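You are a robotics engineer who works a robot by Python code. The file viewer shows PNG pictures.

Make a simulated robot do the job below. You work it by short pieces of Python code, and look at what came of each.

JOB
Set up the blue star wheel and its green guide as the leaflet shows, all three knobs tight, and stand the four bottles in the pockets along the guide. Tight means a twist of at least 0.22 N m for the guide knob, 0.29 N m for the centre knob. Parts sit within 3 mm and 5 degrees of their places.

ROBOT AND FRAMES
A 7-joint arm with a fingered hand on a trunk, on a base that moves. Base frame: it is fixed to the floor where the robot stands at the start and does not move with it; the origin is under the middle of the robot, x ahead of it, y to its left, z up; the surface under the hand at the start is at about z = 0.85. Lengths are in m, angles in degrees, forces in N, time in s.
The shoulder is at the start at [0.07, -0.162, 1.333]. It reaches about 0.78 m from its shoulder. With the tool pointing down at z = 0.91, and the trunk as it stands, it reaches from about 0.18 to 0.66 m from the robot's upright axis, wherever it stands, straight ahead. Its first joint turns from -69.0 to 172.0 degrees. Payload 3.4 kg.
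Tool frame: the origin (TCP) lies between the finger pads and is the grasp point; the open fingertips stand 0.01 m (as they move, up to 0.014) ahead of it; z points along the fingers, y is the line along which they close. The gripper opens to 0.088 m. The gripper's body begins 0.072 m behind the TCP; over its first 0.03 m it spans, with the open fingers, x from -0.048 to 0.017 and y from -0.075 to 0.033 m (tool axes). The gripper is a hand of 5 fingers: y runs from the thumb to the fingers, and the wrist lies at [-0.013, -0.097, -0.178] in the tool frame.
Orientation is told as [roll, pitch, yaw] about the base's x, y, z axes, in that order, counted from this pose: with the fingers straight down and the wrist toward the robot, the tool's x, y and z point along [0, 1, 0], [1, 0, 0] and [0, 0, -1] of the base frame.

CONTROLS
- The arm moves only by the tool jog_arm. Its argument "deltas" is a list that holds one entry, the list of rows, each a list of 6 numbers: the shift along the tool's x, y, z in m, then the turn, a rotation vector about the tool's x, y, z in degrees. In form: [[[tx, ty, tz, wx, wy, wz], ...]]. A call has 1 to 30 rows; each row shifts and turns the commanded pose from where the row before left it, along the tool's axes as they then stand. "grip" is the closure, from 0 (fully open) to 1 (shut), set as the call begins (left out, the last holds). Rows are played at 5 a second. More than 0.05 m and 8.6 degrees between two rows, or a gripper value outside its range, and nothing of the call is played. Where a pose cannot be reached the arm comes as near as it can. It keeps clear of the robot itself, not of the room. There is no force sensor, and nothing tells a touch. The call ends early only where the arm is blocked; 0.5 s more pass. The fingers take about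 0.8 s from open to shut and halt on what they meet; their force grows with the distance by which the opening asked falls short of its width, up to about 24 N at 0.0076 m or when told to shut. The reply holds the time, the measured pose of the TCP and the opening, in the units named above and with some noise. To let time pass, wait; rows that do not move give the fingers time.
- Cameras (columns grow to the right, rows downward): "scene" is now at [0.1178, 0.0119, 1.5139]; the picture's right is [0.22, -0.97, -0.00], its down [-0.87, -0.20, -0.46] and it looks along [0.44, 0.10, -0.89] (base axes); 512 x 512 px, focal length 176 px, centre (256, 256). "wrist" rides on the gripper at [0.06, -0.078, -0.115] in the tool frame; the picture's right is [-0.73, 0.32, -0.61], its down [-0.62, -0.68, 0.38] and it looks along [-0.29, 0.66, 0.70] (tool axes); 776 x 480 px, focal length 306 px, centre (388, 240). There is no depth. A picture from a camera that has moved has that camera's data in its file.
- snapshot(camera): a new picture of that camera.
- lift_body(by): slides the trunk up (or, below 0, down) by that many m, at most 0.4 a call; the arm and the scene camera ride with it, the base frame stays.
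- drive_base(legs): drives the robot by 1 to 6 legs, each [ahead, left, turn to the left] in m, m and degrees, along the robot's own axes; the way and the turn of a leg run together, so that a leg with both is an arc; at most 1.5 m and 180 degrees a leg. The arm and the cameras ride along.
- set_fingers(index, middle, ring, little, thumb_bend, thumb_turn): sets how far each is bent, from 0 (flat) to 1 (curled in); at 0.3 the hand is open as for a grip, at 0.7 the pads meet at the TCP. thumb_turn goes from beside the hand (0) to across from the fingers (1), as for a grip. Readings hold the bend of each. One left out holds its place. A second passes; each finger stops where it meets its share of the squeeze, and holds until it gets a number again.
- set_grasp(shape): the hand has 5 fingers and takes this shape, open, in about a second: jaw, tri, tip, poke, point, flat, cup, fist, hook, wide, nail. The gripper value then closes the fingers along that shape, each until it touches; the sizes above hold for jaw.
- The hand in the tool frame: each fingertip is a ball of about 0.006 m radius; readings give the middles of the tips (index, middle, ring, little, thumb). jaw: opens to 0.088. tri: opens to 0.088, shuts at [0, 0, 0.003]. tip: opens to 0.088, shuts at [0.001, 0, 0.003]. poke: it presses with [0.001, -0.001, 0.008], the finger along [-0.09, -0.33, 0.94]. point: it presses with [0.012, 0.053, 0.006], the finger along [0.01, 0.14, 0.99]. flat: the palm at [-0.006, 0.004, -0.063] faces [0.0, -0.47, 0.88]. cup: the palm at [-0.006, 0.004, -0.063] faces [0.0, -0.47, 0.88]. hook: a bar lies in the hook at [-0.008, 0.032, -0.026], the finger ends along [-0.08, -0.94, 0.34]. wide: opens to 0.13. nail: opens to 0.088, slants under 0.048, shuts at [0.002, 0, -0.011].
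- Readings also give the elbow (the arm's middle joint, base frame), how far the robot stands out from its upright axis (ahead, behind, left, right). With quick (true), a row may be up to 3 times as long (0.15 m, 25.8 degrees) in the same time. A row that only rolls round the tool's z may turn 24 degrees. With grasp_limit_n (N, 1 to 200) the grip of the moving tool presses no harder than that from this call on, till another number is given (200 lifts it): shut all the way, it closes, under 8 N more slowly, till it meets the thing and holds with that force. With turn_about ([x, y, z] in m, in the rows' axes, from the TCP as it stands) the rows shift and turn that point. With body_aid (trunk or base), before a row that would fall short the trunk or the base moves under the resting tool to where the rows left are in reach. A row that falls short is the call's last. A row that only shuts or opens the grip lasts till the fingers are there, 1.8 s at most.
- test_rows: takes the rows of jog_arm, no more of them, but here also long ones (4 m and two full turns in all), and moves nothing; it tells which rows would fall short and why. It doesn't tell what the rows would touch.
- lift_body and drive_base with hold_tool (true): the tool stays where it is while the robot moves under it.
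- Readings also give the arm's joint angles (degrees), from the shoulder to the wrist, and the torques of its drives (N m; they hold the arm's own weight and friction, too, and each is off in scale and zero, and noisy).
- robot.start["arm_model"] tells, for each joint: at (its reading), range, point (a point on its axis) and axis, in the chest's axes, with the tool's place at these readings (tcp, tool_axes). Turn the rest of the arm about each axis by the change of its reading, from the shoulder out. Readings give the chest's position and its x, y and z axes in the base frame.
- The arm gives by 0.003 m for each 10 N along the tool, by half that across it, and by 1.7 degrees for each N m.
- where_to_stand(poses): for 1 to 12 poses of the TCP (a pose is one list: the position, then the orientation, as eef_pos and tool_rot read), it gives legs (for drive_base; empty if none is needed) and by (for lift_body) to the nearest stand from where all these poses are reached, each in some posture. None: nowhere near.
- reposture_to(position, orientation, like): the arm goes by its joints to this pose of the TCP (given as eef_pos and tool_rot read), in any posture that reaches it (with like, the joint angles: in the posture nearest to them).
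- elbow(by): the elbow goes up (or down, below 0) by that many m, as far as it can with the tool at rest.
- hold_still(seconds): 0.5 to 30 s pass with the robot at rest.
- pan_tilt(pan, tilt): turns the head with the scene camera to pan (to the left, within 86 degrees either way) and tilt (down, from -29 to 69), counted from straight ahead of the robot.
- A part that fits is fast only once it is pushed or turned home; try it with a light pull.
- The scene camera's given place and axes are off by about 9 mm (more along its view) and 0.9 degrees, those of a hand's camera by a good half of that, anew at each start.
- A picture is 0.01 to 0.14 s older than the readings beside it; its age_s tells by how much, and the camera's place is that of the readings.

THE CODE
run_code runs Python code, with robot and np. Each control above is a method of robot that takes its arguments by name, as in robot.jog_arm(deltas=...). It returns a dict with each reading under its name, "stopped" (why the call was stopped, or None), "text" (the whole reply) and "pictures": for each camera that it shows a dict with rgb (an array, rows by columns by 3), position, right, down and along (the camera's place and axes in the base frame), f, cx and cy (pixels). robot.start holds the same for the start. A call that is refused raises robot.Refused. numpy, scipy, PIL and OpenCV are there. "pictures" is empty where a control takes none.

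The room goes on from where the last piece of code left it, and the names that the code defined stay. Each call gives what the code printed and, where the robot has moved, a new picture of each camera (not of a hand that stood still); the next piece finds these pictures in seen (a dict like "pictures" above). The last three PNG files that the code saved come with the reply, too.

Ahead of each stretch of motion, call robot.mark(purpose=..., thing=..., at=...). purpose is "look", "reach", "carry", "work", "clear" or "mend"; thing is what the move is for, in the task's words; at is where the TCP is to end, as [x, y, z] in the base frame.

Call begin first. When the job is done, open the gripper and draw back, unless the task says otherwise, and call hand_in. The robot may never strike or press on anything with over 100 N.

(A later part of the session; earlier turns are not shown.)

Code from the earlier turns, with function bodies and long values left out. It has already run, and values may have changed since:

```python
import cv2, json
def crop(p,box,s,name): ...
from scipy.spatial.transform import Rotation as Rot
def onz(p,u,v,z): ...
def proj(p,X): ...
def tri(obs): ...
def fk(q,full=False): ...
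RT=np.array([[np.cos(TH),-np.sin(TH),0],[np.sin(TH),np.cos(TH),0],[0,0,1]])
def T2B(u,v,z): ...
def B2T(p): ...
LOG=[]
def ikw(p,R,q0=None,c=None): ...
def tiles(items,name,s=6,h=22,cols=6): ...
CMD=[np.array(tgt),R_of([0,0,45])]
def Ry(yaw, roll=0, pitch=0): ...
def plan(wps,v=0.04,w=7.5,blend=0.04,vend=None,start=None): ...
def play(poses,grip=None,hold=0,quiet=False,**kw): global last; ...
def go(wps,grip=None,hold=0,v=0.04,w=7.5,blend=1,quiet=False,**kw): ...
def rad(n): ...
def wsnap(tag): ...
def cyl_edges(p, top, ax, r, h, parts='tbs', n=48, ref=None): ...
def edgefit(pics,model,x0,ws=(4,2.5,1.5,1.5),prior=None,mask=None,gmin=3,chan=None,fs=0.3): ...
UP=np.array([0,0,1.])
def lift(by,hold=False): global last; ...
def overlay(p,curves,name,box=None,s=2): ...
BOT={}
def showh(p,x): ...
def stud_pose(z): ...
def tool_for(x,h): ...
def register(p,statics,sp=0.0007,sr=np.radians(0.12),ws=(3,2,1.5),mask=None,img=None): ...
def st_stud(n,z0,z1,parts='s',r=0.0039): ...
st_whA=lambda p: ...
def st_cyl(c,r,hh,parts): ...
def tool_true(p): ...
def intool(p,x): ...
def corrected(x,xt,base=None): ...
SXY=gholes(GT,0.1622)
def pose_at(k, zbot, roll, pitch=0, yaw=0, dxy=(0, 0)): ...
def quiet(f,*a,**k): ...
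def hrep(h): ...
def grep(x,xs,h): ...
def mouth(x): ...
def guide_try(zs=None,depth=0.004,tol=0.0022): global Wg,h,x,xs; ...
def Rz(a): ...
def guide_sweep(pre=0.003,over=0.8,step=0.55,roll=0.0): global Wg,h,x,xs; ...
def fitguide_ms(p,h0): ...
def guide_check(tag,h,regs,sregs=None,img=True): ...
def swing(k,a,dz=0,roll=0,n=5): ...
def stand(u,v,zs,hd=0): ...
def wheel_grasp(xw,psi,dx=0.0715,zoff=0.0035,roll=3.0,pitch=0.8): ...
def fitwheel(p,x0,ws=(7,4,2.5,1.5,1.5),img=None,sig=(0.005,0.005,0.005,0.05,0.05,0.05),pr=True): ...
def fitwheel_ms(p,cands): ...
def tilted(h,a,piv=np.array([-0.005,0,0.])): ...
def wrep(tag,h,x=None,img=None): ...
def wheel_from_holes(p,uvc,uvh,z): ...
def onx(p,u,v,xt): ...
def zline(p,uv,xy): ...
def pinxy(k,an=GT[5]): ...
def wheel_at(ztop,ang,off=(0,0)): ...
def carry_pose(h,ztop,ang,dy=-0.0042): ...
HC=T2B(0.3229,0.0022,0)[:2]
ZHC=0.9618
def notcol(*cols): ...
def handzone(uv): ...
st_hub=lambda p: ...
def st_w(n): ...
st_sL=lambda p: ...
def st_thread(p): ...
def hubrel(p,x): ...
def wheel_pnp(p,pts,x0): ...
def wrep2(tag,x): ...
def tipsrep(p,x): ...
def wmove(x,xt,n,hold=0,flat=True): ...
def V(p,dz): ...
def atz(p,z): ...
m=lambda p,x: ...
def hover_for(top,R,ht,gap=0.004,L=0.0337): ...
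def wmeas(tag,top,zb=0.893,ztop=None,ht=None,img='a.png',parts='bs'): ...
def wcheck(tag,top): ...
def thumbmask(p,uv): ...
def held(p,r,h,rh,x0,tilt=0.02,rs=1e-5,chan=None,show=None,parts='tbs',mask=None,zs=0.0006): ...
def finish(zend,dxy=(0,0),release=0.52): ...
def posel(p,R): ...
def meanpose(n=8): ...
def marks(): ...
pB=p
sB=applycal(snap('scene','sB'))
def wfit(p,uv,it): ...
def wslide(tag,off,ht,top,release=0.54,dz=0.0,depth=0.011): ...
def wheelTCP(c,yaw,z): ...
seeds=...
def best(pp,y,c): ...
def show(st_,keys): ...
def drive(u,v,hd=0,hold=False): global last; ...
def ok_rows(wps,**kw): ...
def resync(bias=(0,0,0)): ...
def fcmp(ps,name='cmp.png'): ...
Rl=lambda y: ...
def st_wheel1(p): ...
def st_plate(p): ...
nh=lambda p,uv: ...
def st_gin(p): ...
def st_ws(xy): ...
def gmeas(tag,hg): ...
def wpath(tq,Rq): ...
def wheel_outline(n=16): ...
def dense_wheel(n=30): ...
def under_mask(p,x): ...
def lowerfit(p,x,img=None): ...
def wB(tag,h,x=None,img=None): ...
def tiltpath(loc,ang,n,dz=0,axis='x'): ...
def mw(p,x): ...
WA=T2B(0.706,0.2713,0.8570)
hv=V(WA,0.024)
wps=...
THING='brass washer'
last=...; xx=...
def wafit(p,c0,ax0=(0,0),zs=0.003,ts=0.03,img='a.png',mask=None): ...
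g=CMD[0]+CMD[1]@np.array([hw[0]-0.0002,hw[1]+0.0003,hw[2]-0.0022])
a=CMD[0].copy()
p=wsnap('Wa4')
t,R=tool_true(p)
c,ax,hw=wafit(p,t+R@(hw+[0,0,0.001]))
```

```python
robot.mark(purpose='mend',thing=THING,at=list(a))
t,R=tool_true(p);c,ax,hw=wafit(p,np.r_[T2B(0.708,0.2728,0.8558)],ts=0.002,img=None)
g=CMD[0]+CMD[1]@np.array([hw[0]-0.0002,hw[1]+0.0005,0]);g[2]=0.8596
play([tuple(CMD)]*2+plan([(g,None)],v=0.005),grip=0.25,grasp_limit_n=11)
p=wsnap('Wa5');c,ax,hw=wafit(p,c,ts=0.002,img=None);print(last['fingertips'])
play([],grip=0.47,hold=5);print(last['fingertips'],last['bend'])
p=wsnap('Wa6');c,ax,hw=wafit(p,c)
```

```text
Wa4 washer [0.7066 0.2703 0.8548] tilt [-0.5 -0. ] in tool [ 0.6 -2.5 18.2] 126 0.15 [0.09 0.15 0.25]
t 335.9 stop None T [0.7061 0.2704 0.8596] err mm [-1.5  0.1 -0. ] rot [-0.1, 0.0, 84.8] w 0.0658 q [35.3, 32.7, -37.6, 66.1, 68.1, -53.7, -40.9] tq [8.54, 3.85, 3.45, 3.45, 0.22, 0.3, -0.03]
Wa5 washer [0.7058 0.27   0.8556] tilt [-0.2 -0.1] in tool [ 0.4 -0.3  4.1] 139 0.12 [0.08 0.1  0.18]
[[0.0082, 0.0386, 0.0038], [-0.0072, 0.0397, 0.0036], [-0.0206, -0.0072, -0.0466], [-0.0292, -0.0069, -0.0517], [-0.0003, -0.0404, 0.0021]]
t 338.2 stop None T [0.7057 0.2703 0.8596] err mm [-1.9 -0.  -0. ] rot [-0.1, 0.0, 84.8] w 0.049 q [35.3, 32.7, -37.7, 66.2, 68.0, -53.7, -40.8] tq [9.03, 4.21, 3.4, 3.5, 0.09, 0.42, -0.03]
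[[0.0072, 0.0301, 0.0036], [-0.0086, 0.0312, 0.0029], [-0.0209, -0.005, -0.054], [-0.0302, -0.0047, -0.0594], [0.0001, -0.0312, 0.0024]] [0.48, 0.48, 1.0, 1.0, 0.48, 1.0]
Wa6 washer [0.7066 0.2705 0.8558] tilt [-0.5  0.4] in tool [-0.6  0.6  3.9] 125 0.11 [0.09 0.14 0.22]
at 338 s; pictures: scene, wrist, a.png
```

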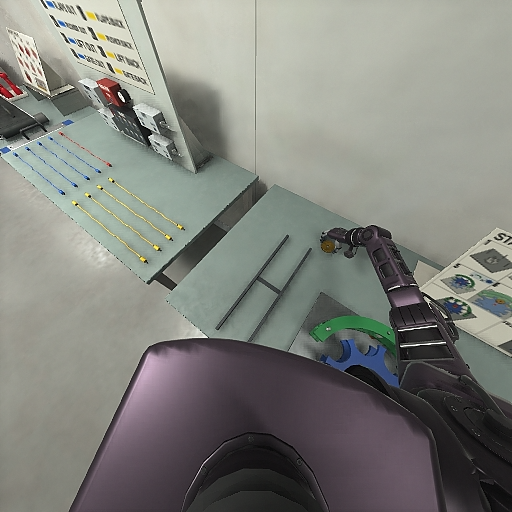

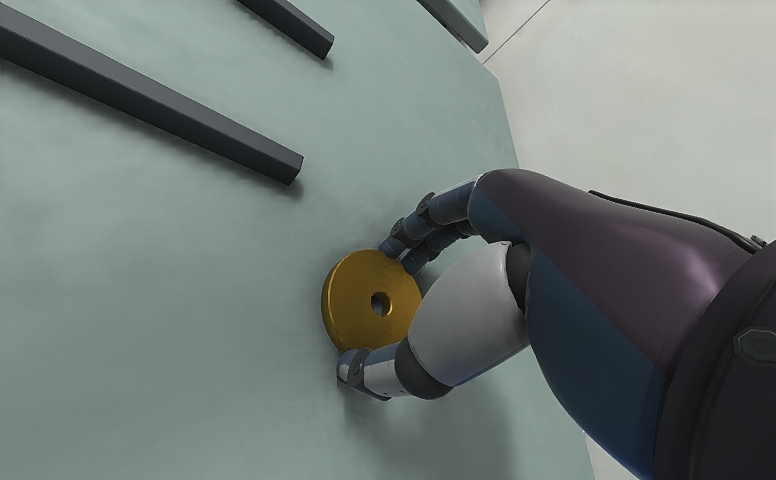

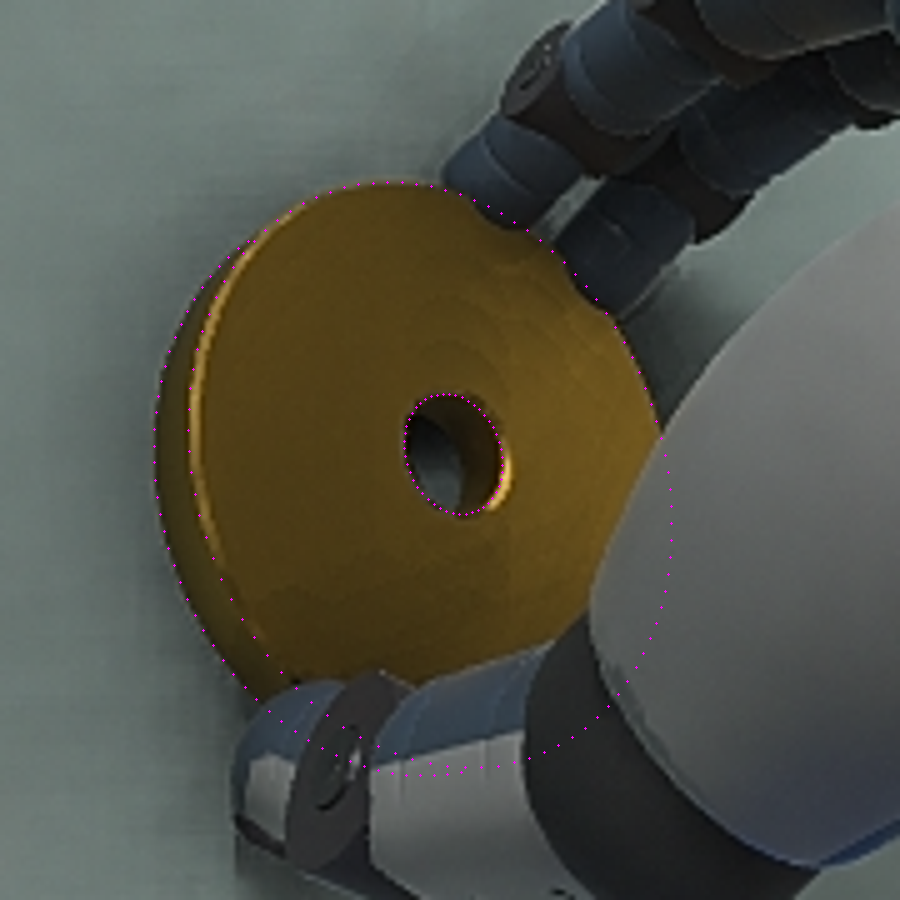

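```python
robot.mark(purpose='carry',thing=THING,at=list(np.r_[HC,0.948]))
a=CMD[0].copy();go([(V(a,0.004),None,0.004),(V(a,0.014),None)],v=0.008);print(last['fingertips'])
p=wsnap('Wa7');t,R=tool_true(p);c,ax,hw2=wafit(p,t+R@(hw+[0,0,0.001]))
```

```text
t 340.3 stop None T [0.7055 0.27   0.8727] err mm [-2.1 -0.3 -0.9] rot [-0.1, 0.1, 84.8] w 0.048 q [35.5, 34.0, -37.5, 69.4, 67.5, -55.4, -38.3] tq [10.24, 4.24, 4.13, 3.92, 0.32, 0.51, 0.02]
[[0.0071, 0.0289, 0.0035], [-0.0086, 0.0312, 0.0029], [-0.0213, -0.0037, -0.0548], [-0.0309, -0.0047, -0.058], [0.0001, -0.0312, 0.0024]]
Wa7 washer [0.7071 0.2706 0.8684] tilt [1.  0.3] in tool [-0.6  0.8  4.2] 119 0.13 [0.1  0.15 0.24]
at 340 s; pictures: scene, wrist, a.png
```

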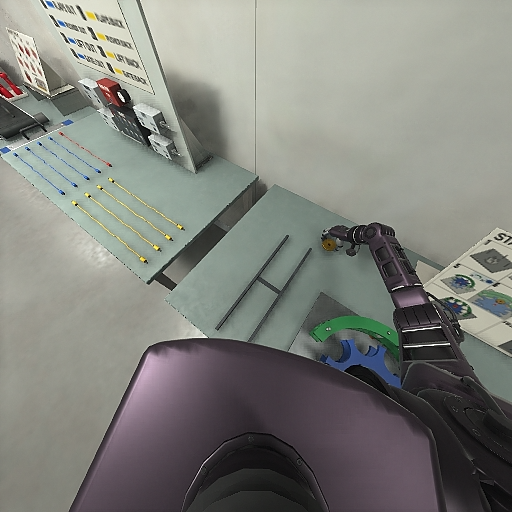

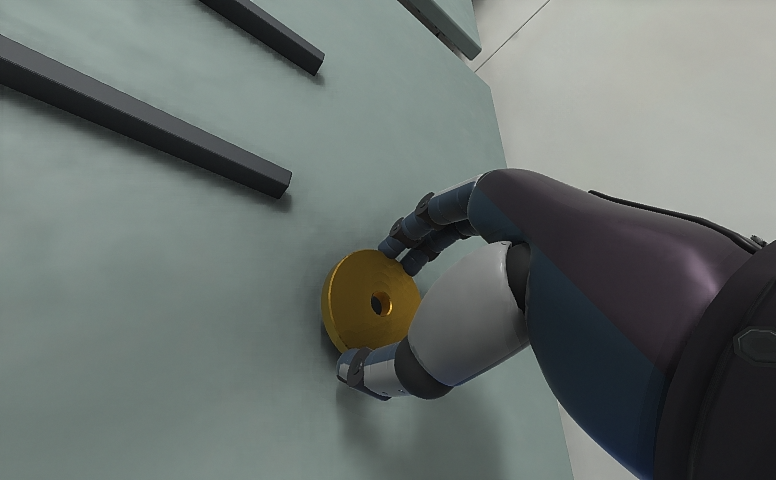

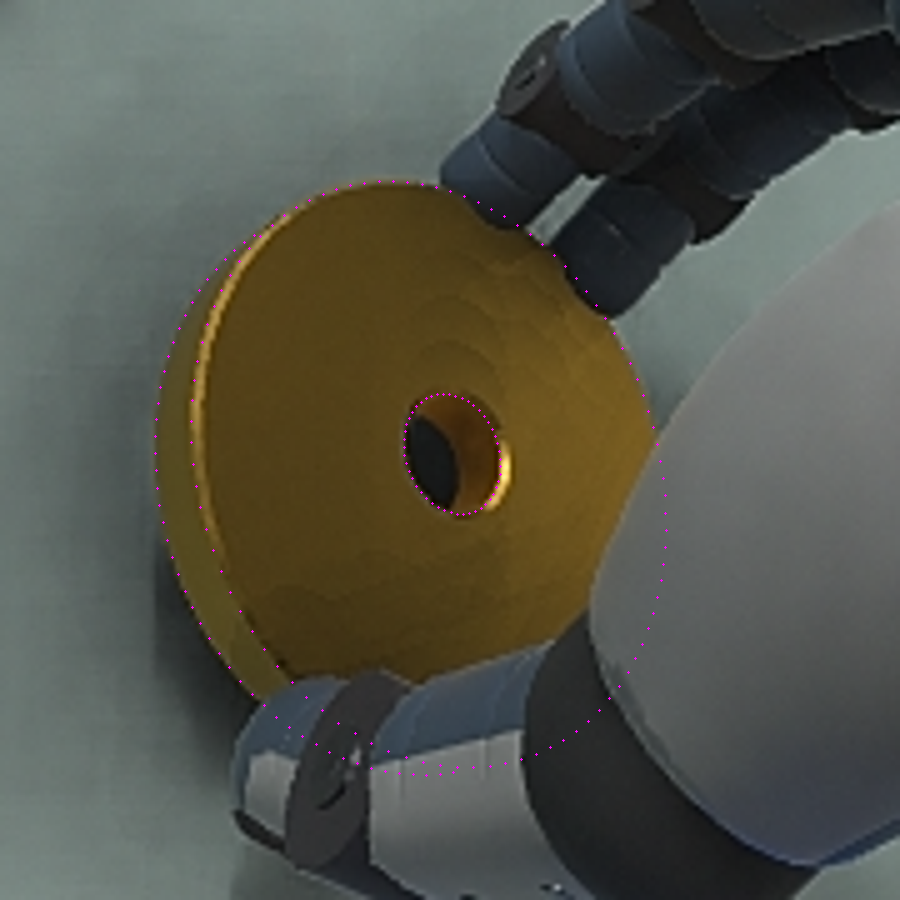

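```python
R=Ry(90);hv=np.r_[HC,ZHC+0.004+0.0073]-R@np.array([-0.0006,0.0008,0.0045])+T2B(0.001,0,0);a=CMD[0].copy()
wps=[(atz(0.8*a+0.2*hv,0.92),Ry(73)),(atz(0.5*a+0.5*hv,0.982)+T2B(0.01,-0.02,0),Ry(83)),(atz(0.08*a+0.92*hv,0.988),R),(hv,R,0.016)]
if ok_rows(wps):
    go(wps,v=0.042);print(last['fingertips'])
    p=wsnap('Wa8');t,R_=tool_true(p);c,ax,hw2=wafit(p,t+R_@hw2)
    XW2=np.r_[HC,0.9372,0,0,np.radians(1.2)];xu,n=fitwheel(p,XW2,ws=(3,2,1.5),sig=(0.002,0.002,0.001,0.001,0.001,0.02),img='b.png')
    print('washer-hub',(B2T(c-np.r_[HC,ZHC])*1e3).round(1),'washer-wheel',(B2T(c-xu[:3])*1e3).round(1))
```

```text
t 344.5 stop None T [0.3216 0.0033 0.9788] err mm [-1.7  1.9  1.2] rot [0.1, 0.1, 104.7] w 0.0498 q [45.5, 122.2, -115.9, 138.7, 133.2, -17.8, -114.3] tq [-2.52, 6.63, 1.87, 2.34, 0.09, -0.17, 0.04]
[[0.0077, 0.0304, 0.0046], [-0.0072, 0.0312, 0.0041], [-0.0213, -0.0037, -0.0548], [-0.0309, -0.0047, -0.058], [0.0002, -0.0325, 0.003]]
Wa8 washer [0.3238 0.0036 0.974 ] tilt [2.3 0.6] in tool [-1.2  0.6  5. ] 85 0.15 [0.09 0.28 0.39]
wheel [0.3229 0.0038 0.939 ] [ 0.03 -0.04  1.49] 118 82 0.25 sd [0.04 0.05 0.07] [0.06 0.05 0.03]
washer-hub [ 0.9  1.4 12.2] washer-wheel [ 0.8 -0.1 35. ]
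at 345 s; pictures: scene, wrist, a.png, b.png
```

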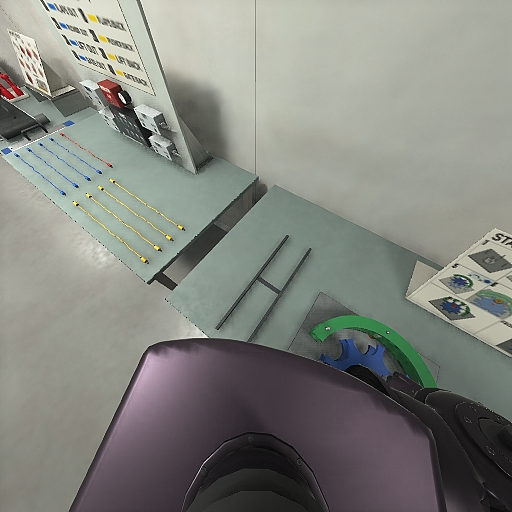

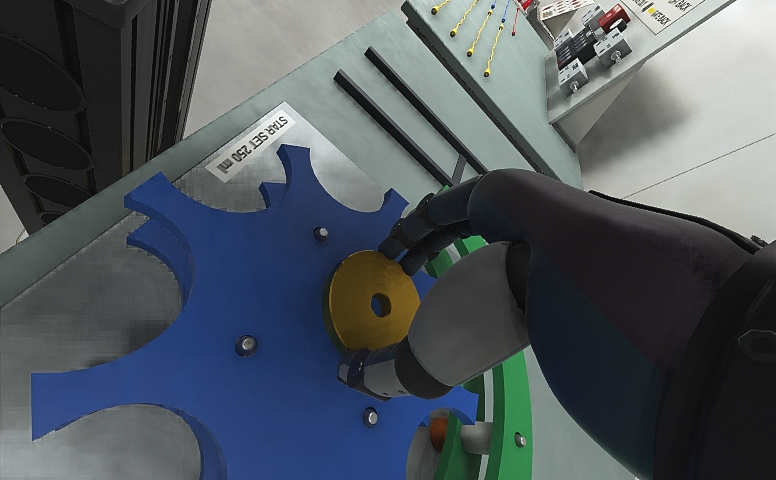

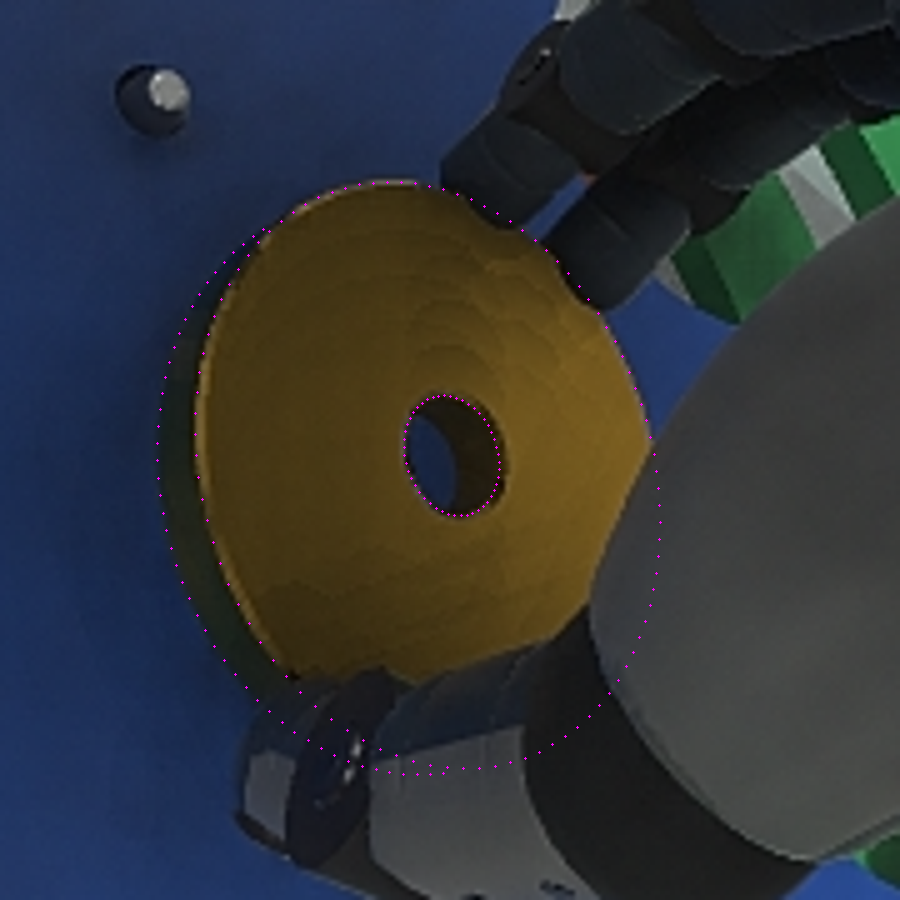

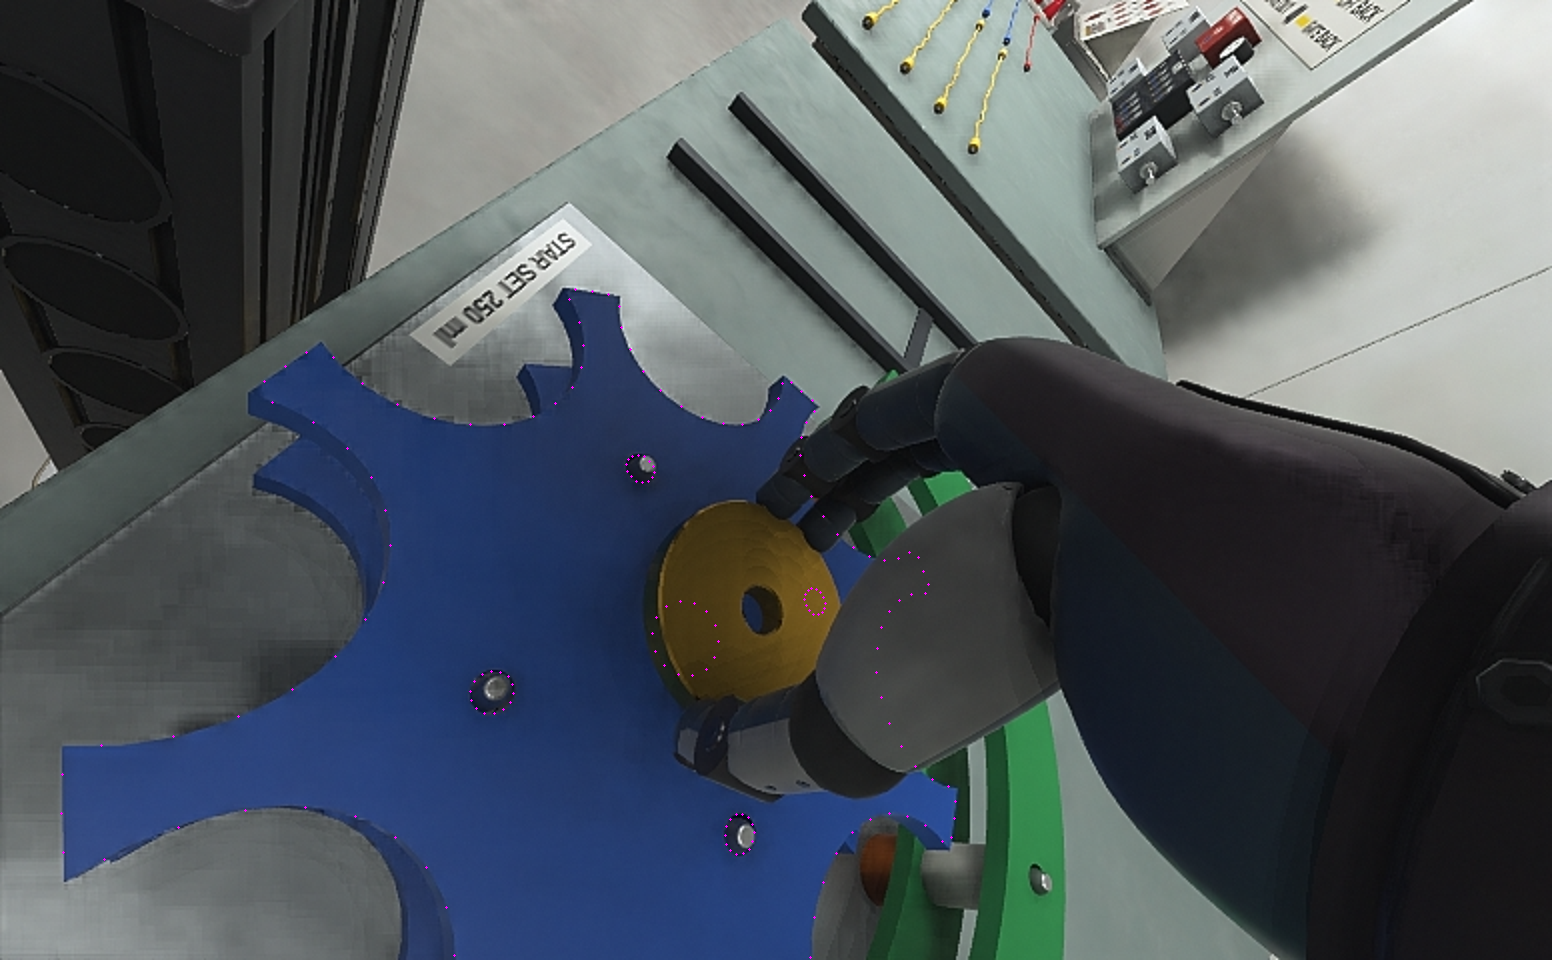

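```python
a=CMD[0]+T2B(-0.0005,-0.0002,0)
go([(V(a,-0.003),None,0.003),(V(a,-0.011),None,0.004),(V(a,-0.0272),None)],v=0.007)
p=wsnap('Wa9');t,R_=tool_true(p);c,ax,hw3=wafit(p,t+R_@hw2)
xu,n=fitwheel(p,XW2,ws=(3,2,1.5),sig=(0.002,0.002,0.001,0.001,0.001,0.02));print('washer-wheel',(B2T(c-xu[:3])*1e3).round(1))
```

```text
t 346.4 stop None T [0.32   0.0036 0.9557] err mm [-2.8  2.4  5.3] rot [0.1, 0.1, 104.7] w 0.0446 q [49.0, 117.8, -121.7, 135.7, 133.0, -15.2, -115.7] tq [-2.79, 5.38, 0.57, -1.97, -0.52, 0.75, -0.18]
Wa9 washer [0.3232 0.0042 0.9487] tilt [-23.7 -12.3] in tool [-2.7  0.6  6.9] 44 0.31 [0.15 0.32 0.62]
wheel [0.3227 0.003  0.9379] [-0.03 -0.01  1.5 ] 121 76 0.27 sd [0.04 0.04 0.06] [0.06 0.05 0.03]
washer-wheel [ 0.6  1.2 10.8]
at 346 s; pictures: scene, wrist, a.png
```

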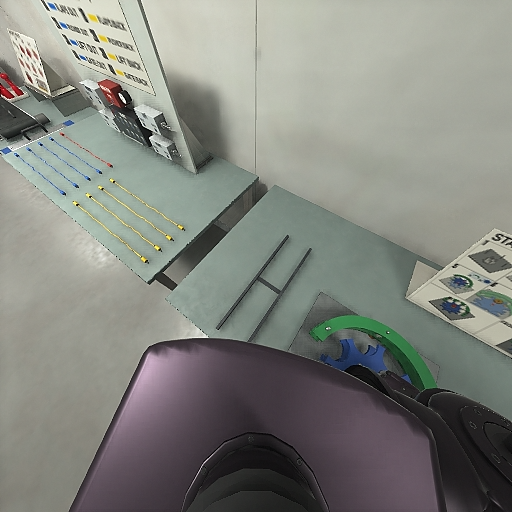

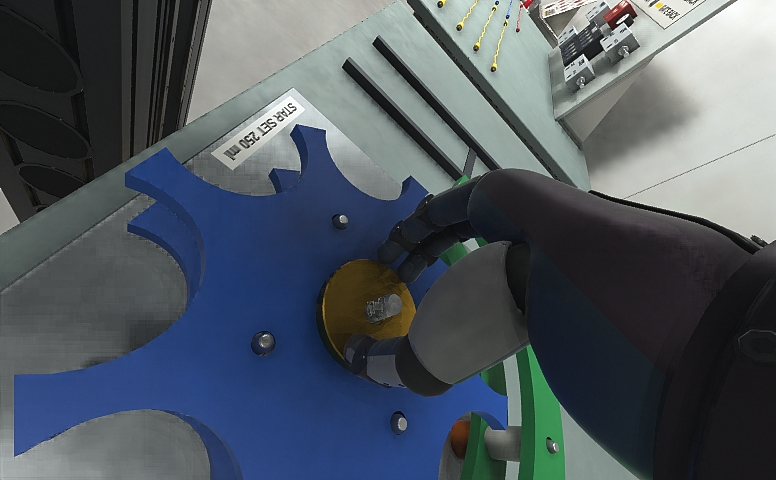

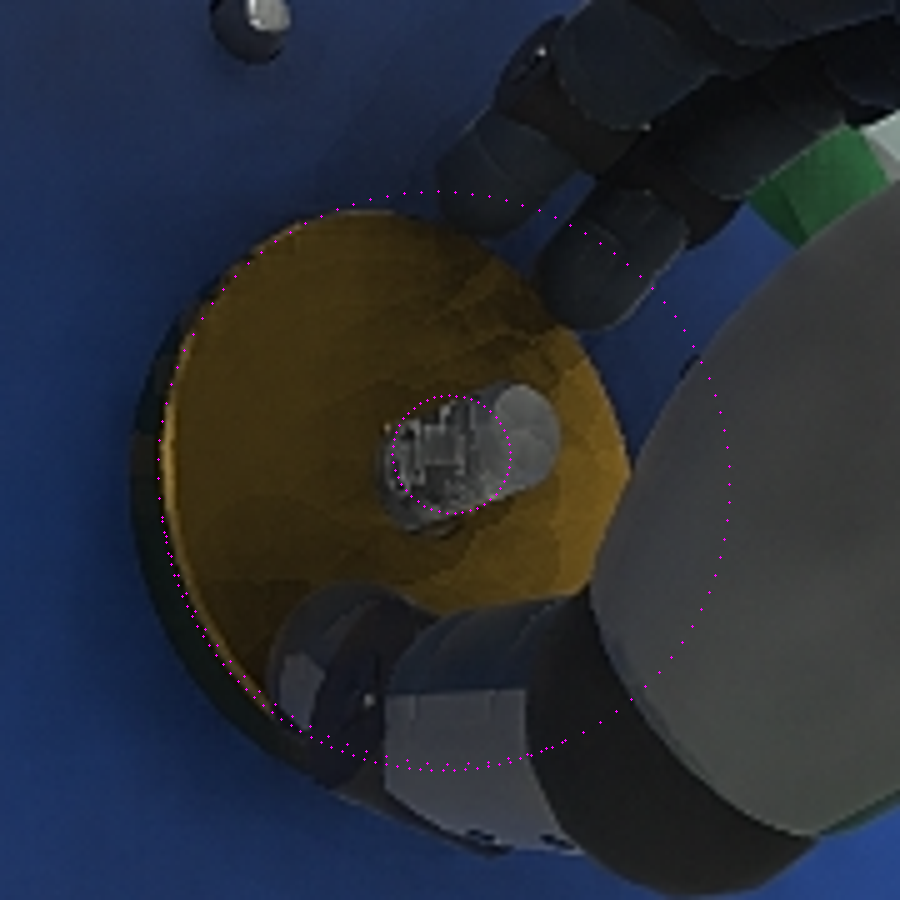

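```python
crop(pB,(55,335,160,425),9,'a.png')
crop(sB,(310,280,400,375),10,'b.png')
ks=[]
for j,q in enumerate(LOG):
    if q['cam']!='wrist':continue
    for nm,P_ in(('k1',T2B(0.41,-0.58,0.87)),('red',T2B(0.30,-0.45,0.87)),('k2',T2B(0.2,-0.44,0.87))):
        uv=proj(q,P_);dd=(P_-q['position'])@q['along']
        if dd>0.03 and 0<uv[0]<776 and 0<uv[1]<480 and not handzone(uv[None])[0]: print(j,q['tag'],nm,uv.round(),round(dd,2));ks.append((q,uv,[],q['tag']+nm))
if ks:tiles(ks[:8],'c.png',h=60,s=3,cols=4)
```

```text
1 start red [215. 450.] 0.28
112 w7a k1 [ 82. 379.] 0.19
at 346 s; pictures: a.png, b.png, c.png
```

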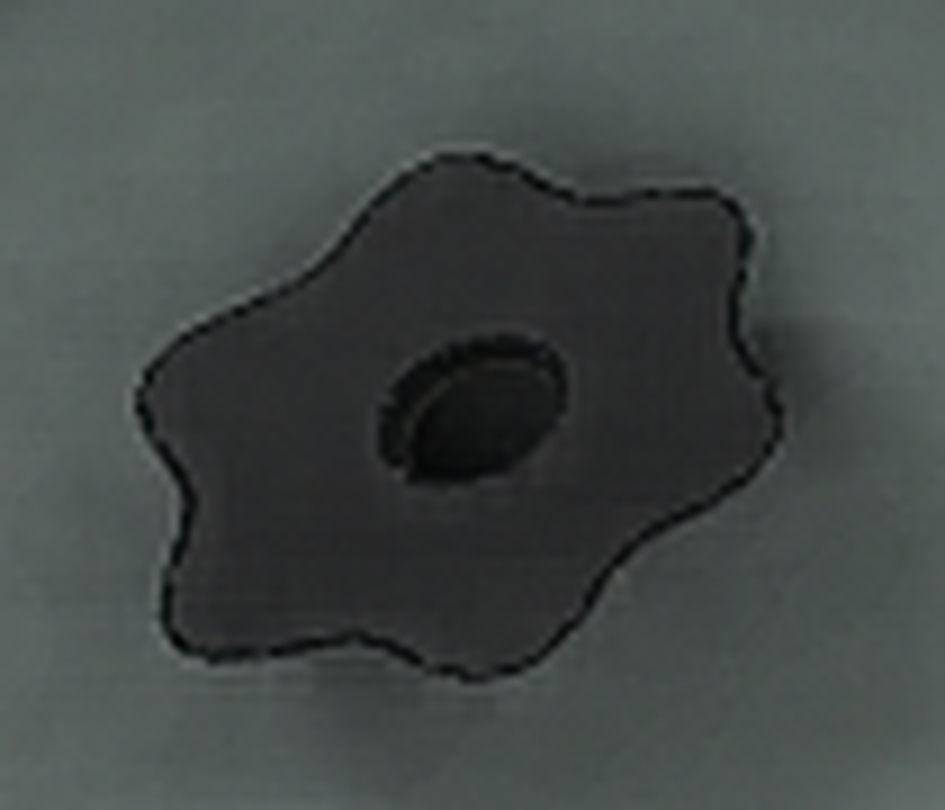

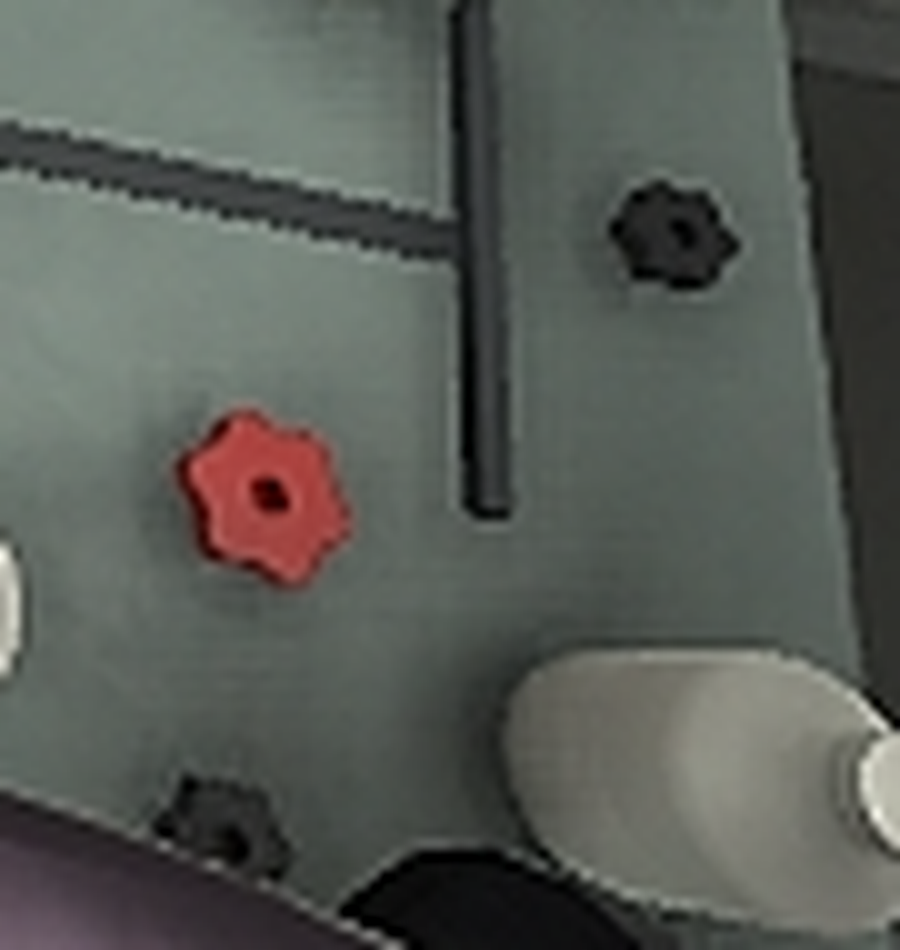

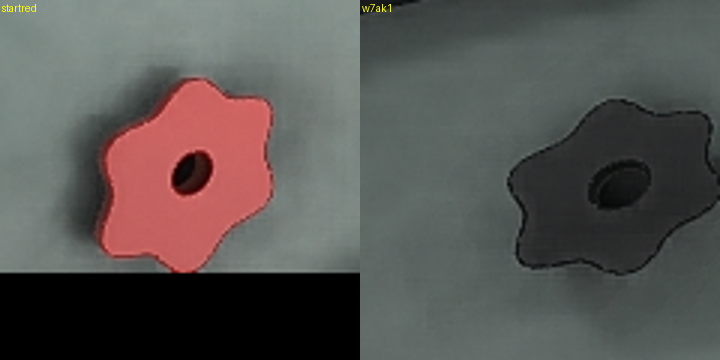

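```python
q1=LOG[1]
Xk,e=tri([(pB,107.6,380.3),(sB,378.2,303.3)]);print('k1',B2T(Xk),e)
Xr,e=tri([(q1,219,447.7),(sB,337,329.3)]);print('red',B2T(Xr),e)
def knob_pts(c,ax,ang,r0,a,b=0,n=96,rh=None):
    F=Rot.align_vectors([ax],[UP])[0].as_matrix()@RT;th=np.linspace(0,2*np.pi,n,endpoint=False)
    r=r0+a*np.cos(6*th)+b*np.cos(12*th);dr=-6*a*np.sin(6*th)-12*b*np.sin(12*th);t_=th+ang
    P=np.c_[r*np.cos(t_),r*np.sin(t_),0*r];T=np.c_[dr*np.cos(t_)-r*np.sin(t_),dr*np.sin(t_)+r*np.cos(t_),0*r]
    if rh:
        t2=np.linspace(0,2*np.pi,32,endpoint=False);P=np.vstack([P,np.c_[rh*np.cos(t2),rh*np.sin(t2),0*t2]]);T=np.vstack([T,np.c_[-np.sin(t2),np.cos(t2),0*t2]])
    T/=np.linalg.norm(T,axis=1)[:,None]
    return P@F.T+c,T@F.T
it=[]
for q,X,r0,rh in((pB,Xk,0.018,0.0052),(q1,Xr,0.025,0.006)):
    bst=None
    for an in np.radians(np.arange(0,60,10)):
        m=lambda p,y:knob_pts(np.r_[y[0],y[1],X[2]],UP,y[2],y[3],y[4],y[5],rh=y[6])
        y,i=edgefit(q,m,np.r_[X[:2],an,r0,0.002,0,rh],ws=(4,2.5,1.5),gmin=1.5)
        sc_=i['n']/(0.1+i['med'])
        if bst is None or sc_>bst[0]:bst=(sc_,y,i)
    _,y,i=bst;print(B2T(np.r_[y[:2],X[2]]).round(4),np.degrees(y[2]).round(1),(y[3:]*1e3).round(2),i['n'],i['med']);it.append((q,proj(q,X),[proj(q,m(q,y)[0])],''))
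tiles(it,'a.png',h=48,s=7)
```

```text
k1 [ 0.42105347 -0.58579582  0.86968544] [array([ 0.2, -0.1]), array([0., 0.])]
red [ 0.30266504 -0.45135462  0.87411992] [array([-0.7, -1. ]), array([0.3, 0.3])]
[ 0.421  -0.5861  0.8697] 27.7 [16.35  1.72  0.01  4.92] 127 0.1
[ 0.3027 -0.4511  0.8741] 22.3 [22.61  2.41  0.07  5.65] 122 0.09
at 346 s; pictures: a.png
```

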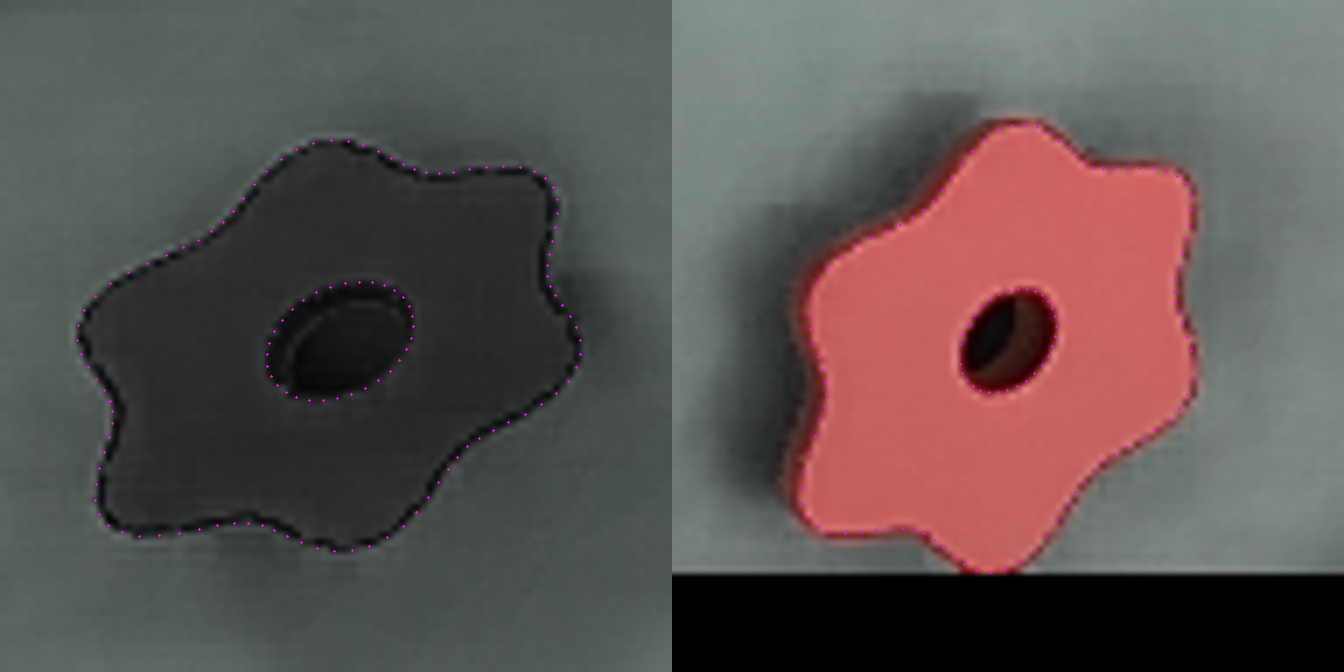

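```python
KB=(0.01635,0.00172,0.0049);KR=(0.0226,0.0024,0.0057)
K1=np.r_[T2B(0.421,-0.5861,0.8697),np.radians(27.7)];KRED=np.r_[T2B(0.3027,-0.4511,0.874),np.radians(22.3)]
for q in(LOG[0],LOG[3],LOG[5]):
    bst=None
    for an in np.radians(np.arange(0,60,10)):
        m=lambda p,y:knob_pts(np.r_[y[0],y[1],0.8697],UP,y[2],*KB[:2],n=48,rh=KB[2])
        c0=onz(q,934/2.5,795/2.5,0.8697) if q is LOG[0] else c0
        y,i=edgefit(q,m,np.r_[c0[:2],an],ws=(1.5,1,1),gmin=1.5);sc_=i['n']/(0.1+i['med'])
        if bst is None or sc_>bst[0]:bst=(sc_,y,i)
    _,y,i=bst;print(B2T(np.r_[y[:2],0]).round(4),np.degrees(y[2]).round(1)%60,i['n'],i['med'])
def feas(pp,y,c,q0):
    q,e,er=ikw(pp,Ry(y),q0,c=c);ok=e<0.001 and er<0.3
    if ok:
        cp,cR=c;_,_,ps,_=fk(q,True);R=Ry(y)
        for X,rad in((ps[5],0.05),(ps[4],0.05),(cR.T@(pp+R@[0.06,-0.078,-0.115]-cp),0.03)):
            d=np.maximum(0,np.abs(X-[0,0,-0.075])-[0.14,0.16,0.175])
            if np.linalg.norm(d)<rad:ok=False
    return ok,q
def yawrange(pp,c):
    o,q=feas(pp,70,c,seeds[0])
    if not o:o,q=feas(pp,70,c,seeds[2])
    if not o:return None
    out=[]
    for sg in(-1,1):
        y=70;qq=q
        while abs(y-70)<200:
            o,q2=feas(pp,y+sg*10,c,qq)
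            if not o or np.abs(q2-qq).max()>35:break
            y+=sg*10;qq=q2
        out.append(y)
    return out
for st_ in((0,-0.1,1.3,0),(0,-0.15,1.3,0),(-0.04,-0.1,1.3,0),(0,-0.1,1.38,0),(0.03,-0.15,1.36,0),(0,-0.17,1.32,12)):
    c_=stand(*st_);print(st_,[yawrange(np.r_[xy[:2],0.96],c_) for xy in(SXY[2],HC,SXY[0])],[yawrange(atz(X,0.865),c_) for X in(K1,KRED,T2B(0.2,-0.44,0))])
```

```text
[ 0.2039 -0.4449  0.    ] 33.2 78 0.16
[ 0.2038 -0.4445  0.    ] 33.3 79 0.19
[ 0.2035 -0.4454  0.    ] 33.3 80 0.19
(0, -0.1, 1.3, 0) [[10, 130], [-10, 220], [-40, 250]] [None, [0, 230], [70, 230]]
(0, -0.15, 1.3, 0) [[30, 100], [10, 190], [-50, 250]] [[10, 70], [50, 250], [70, 230]]
(-0.04, -0.1, 1.3, 0) [[10, 120], [-30, 200], [-70, 220]] [None, [40, 200], [60, 240]]
(0, -0.1, 1.38, 0) [[10, 120], [30, 210], [10, 250]] [None, [-20, 200], [-40, 270]]
(0.03, -0.15, 1.36, 0) [[40, 100], [40, 200], [20, 270]] [None, [-20, 270], [-80, 250]]
(0, -0.17, 1.32, 12) [[10, 130], [-10, 220], [-30, 270]] [[0, 80], [70, 260], [-20, 240]]
at 346 s; pictures: none, as the robot has not moved
```

```python
K2=np.r_[T2B(0.2037,-0.445,0.8697),np.radians(33.3)]
def yr(pp,c,y0s=(70,30,120,-10)):
    for y0 in y0s:
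        for sd in(seeds[0],seeds[2],seeds[1]):
            o,q=feas(pp,y0,c,sd)
            if o:break
        if o:break
    if not o:return None
    out=[]
    for sg in(-1,1):
        y=y0;qq=q
        while abs(y-y0)<220:
            o,q2=feas(pp,y+sg*10,c,qq)
            if not o or np.abs(q2-qq).max()>45:break
            y+=sg*10;qq=q2
        out.append(y)
    return out
for st_ in((0,-0.17,1.30,20),(0.0,-0.14,1.28,15),(0.04,-0.14,1.30,20),(0.02,-0.12,1.28,10),(0.05,-0.17,1.3,25),(0.05,-0.1,1.3,15)):
    c_=stand(*st_);print(st_,[yr(np.r_[xy[:2],0.96],c_) for xy in(SXY[2],HC,SXY[0])],[yr(atz(X,0.865),c_) for X in(K1,KRED,K2)],[yr(atz(BOT[k],0.975),c_) for k in BOT])
```

```text
(0, -0.17, 1.3, 20) [[0, 150], [-20, 280], [10, 280]] [[10, 90], [-20, 260], [-10, 240]] [None, [-80, 110], [100, 210], [-100, 280]]
(0.0, -0.14, 1.28, 15) [[0, 150], [-20, 280], [0, 280]] [[10, 80], [50, 240], [-20, 230]] [None, [-90, 90], [100, 210], [-120, 180]]
(0.04, -0.14, 1.3, 20) [[0, 180], [10, 290], [50, 290]] [[-150, 80], [-30, 260], [-30, 240]] [None, [-60, 110], [120, 160], [-60, 270]]
(0.02, -0.12, 1.28, 10) [[10, 160], [-10, 260], [10, 280]] [[10, 80], [40, 240], [-30, 230]] [None, [-90, 90], [90, 200], [-120, 170]]
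(0.05, -0.17, 1.3, 25) [[0, 180], [10, 290], [60, 290]] [[-30, 250], [-20, 250], [-10, 240]] [[-60, 0], [-50, 120], None, [-60, 260]]
(0.05, -0.1, 1.3, 15) [[0, 180], [60, 290], [50, 290]] [[0, 70], [-40, 280], [-40, 250]] [None, [20, 100], [70, 180], [-60, 160]]
at 346 s; pictures: none, as the robot has not moved
```

```python
for st_ in((0.04,-0.15,1.35,20),(0.02,-0.15,1.35,20),(0.03,-0.13,1.34,18)):
    c_=stand(*st_);print(st_,[yr(np.r_[xy[:2],0.96],c_) for xy in(SXY[2],HC,SXY[0])],[int(best(atz(X,0.865),y,c_)[0]) for X,y in((K1,57.7),(KRED,172.3),(K2,3.3),(K2,63.3))],[yr(atz(BOT[k],0.975),c_) for k in BOT])
print(last['stands out'],last['elbow'],B2T(last['elbow']))
```

```text
(0.04, -0.15, 1.35, 20) [[0, 160], [30, 290], [30, 290]] [24, 24, 4, 23] [None, [-10, 130], [60, 140], [-50, 260]]
(0.02, -0.15, 1.35, 20) [[0, 160], [50, 290], [20, 290]] [17, 21, 7, 23] [None, [30, 110], [60, 140], [-50, 270]]
(0.03, -0.13, 1.34, 18) [[0, 170], [50, 290], [20, 290]] [13, 20, 8, 20] [None, [30, 100], [60, 220], [-50, 270]]
[0.261, 0.261, 0.261, 0.515] [0.3057, -0.1212, 1.3655] [ 0.26391466 -0.19619119  1.3655    ]
at 346 s; pictures: none, as the robot has not moved
```

```python
SD=(0.035,-0.15,20)
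robot.mark(purpose='clear',thing=THING,at=list(V(CMD[0],0.04)))
a=CMD[0].copy();wps=[(V(a,0.018),None,0.012),(V(a,0.04)+T2B(0,-0.015,0),Ry(78))]
if ok_rows(wps):
    go(wps,grip=0.4,v=0.02)
    p=wsnap('Wa10');c,ax,_=wafit(p,np.r_[HC,0.9447],ts=0.01);xu,n=fitwheel(p,XW2,ws=(3,2,1.5),sig=(0.002,0.002,0.001,0.001,0.001,0.02));print('washer-wheel',(B2T(c-xu[:3])*1e3).round(1))
    THING='black guide knob';robot.mark(purpose='reach',thing=THING,at=list(K2[:3]))
    lift(0.055)
    drive(*SD)
    p=wsnap('k2a');overlay(p,[proj(p,knob_pts(K[:3],UP,K[3],*D_[:2],rh=D_[2])[0]) for K,D_ in((K2,KB),(KRED,KR))],'b.png',s=1.5)
```

```text
t 347.9 stop None T [ 0.3205 -0.0129  0.9922] err mm [-2.3  0.9  1.8] rot [0.0, 0.1, 92.8] w 0.0528 q [50.3, 130.2, -120.1, 139.0, 140.4, -18.5, -115.9] tq [-3.19, 5.29, 1.64, 2.02, 0.17, -0.24, 0.0]
Wa10 washer [0.3234 0.001  0.9449] tilt [-0.4 -0.6] in tool [ 0.5 14.5 47.1] 129 0.17 [0.1  0.15 0.29]
wheel [0.3223 0.0014 0.9392] [-0.01 -0.1   1.19] 122 91 0.19 sd [0.04 0.04 0.07] [0.06 0.07 0.03]
washer-wheel [ 1.1 -0.4  5.8]
t 349.1 stop None T [ 0.3196 -0.0131  1.0469] err mm [-3.2  0.7  1.5] rot [0.0, 0.1, 92.8] w 0.0528 q [49.8, 130.6, -119.6, 139.2, 141.0, -18.7, -116.3] tq [-3.77, 5.78, 2.08, 1.92, 0.12, -0.25, 0.07]
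[-0.835, 0.105] [0.057, 0.2495, 1.3466] [0.261, 0.261, 0.261, 0.485]
t 351.7 stop None T [ 0.2255 -0.4     1.0473] err mm [-2.1  0.8  1.9] rot [-0.1, 0.1, 90.1] w 0.0528 q [49.6, 130.4, -119.4, 139.4, 140.9, -18.4, -116.1] tq [-3.16, 5.78, 1.64, 1.43, 0.18, -0.18, -0.02]
base [ 0.0355 -0.1519  1.3482] 20.22 [0.0692, -0.1342, 35.1] [0.261, 0.261, 0.261, 0.483] [0.2482, -0.5191, 1.456]
at 352 s; pictures: scene, wrist, a.png, b.png
```

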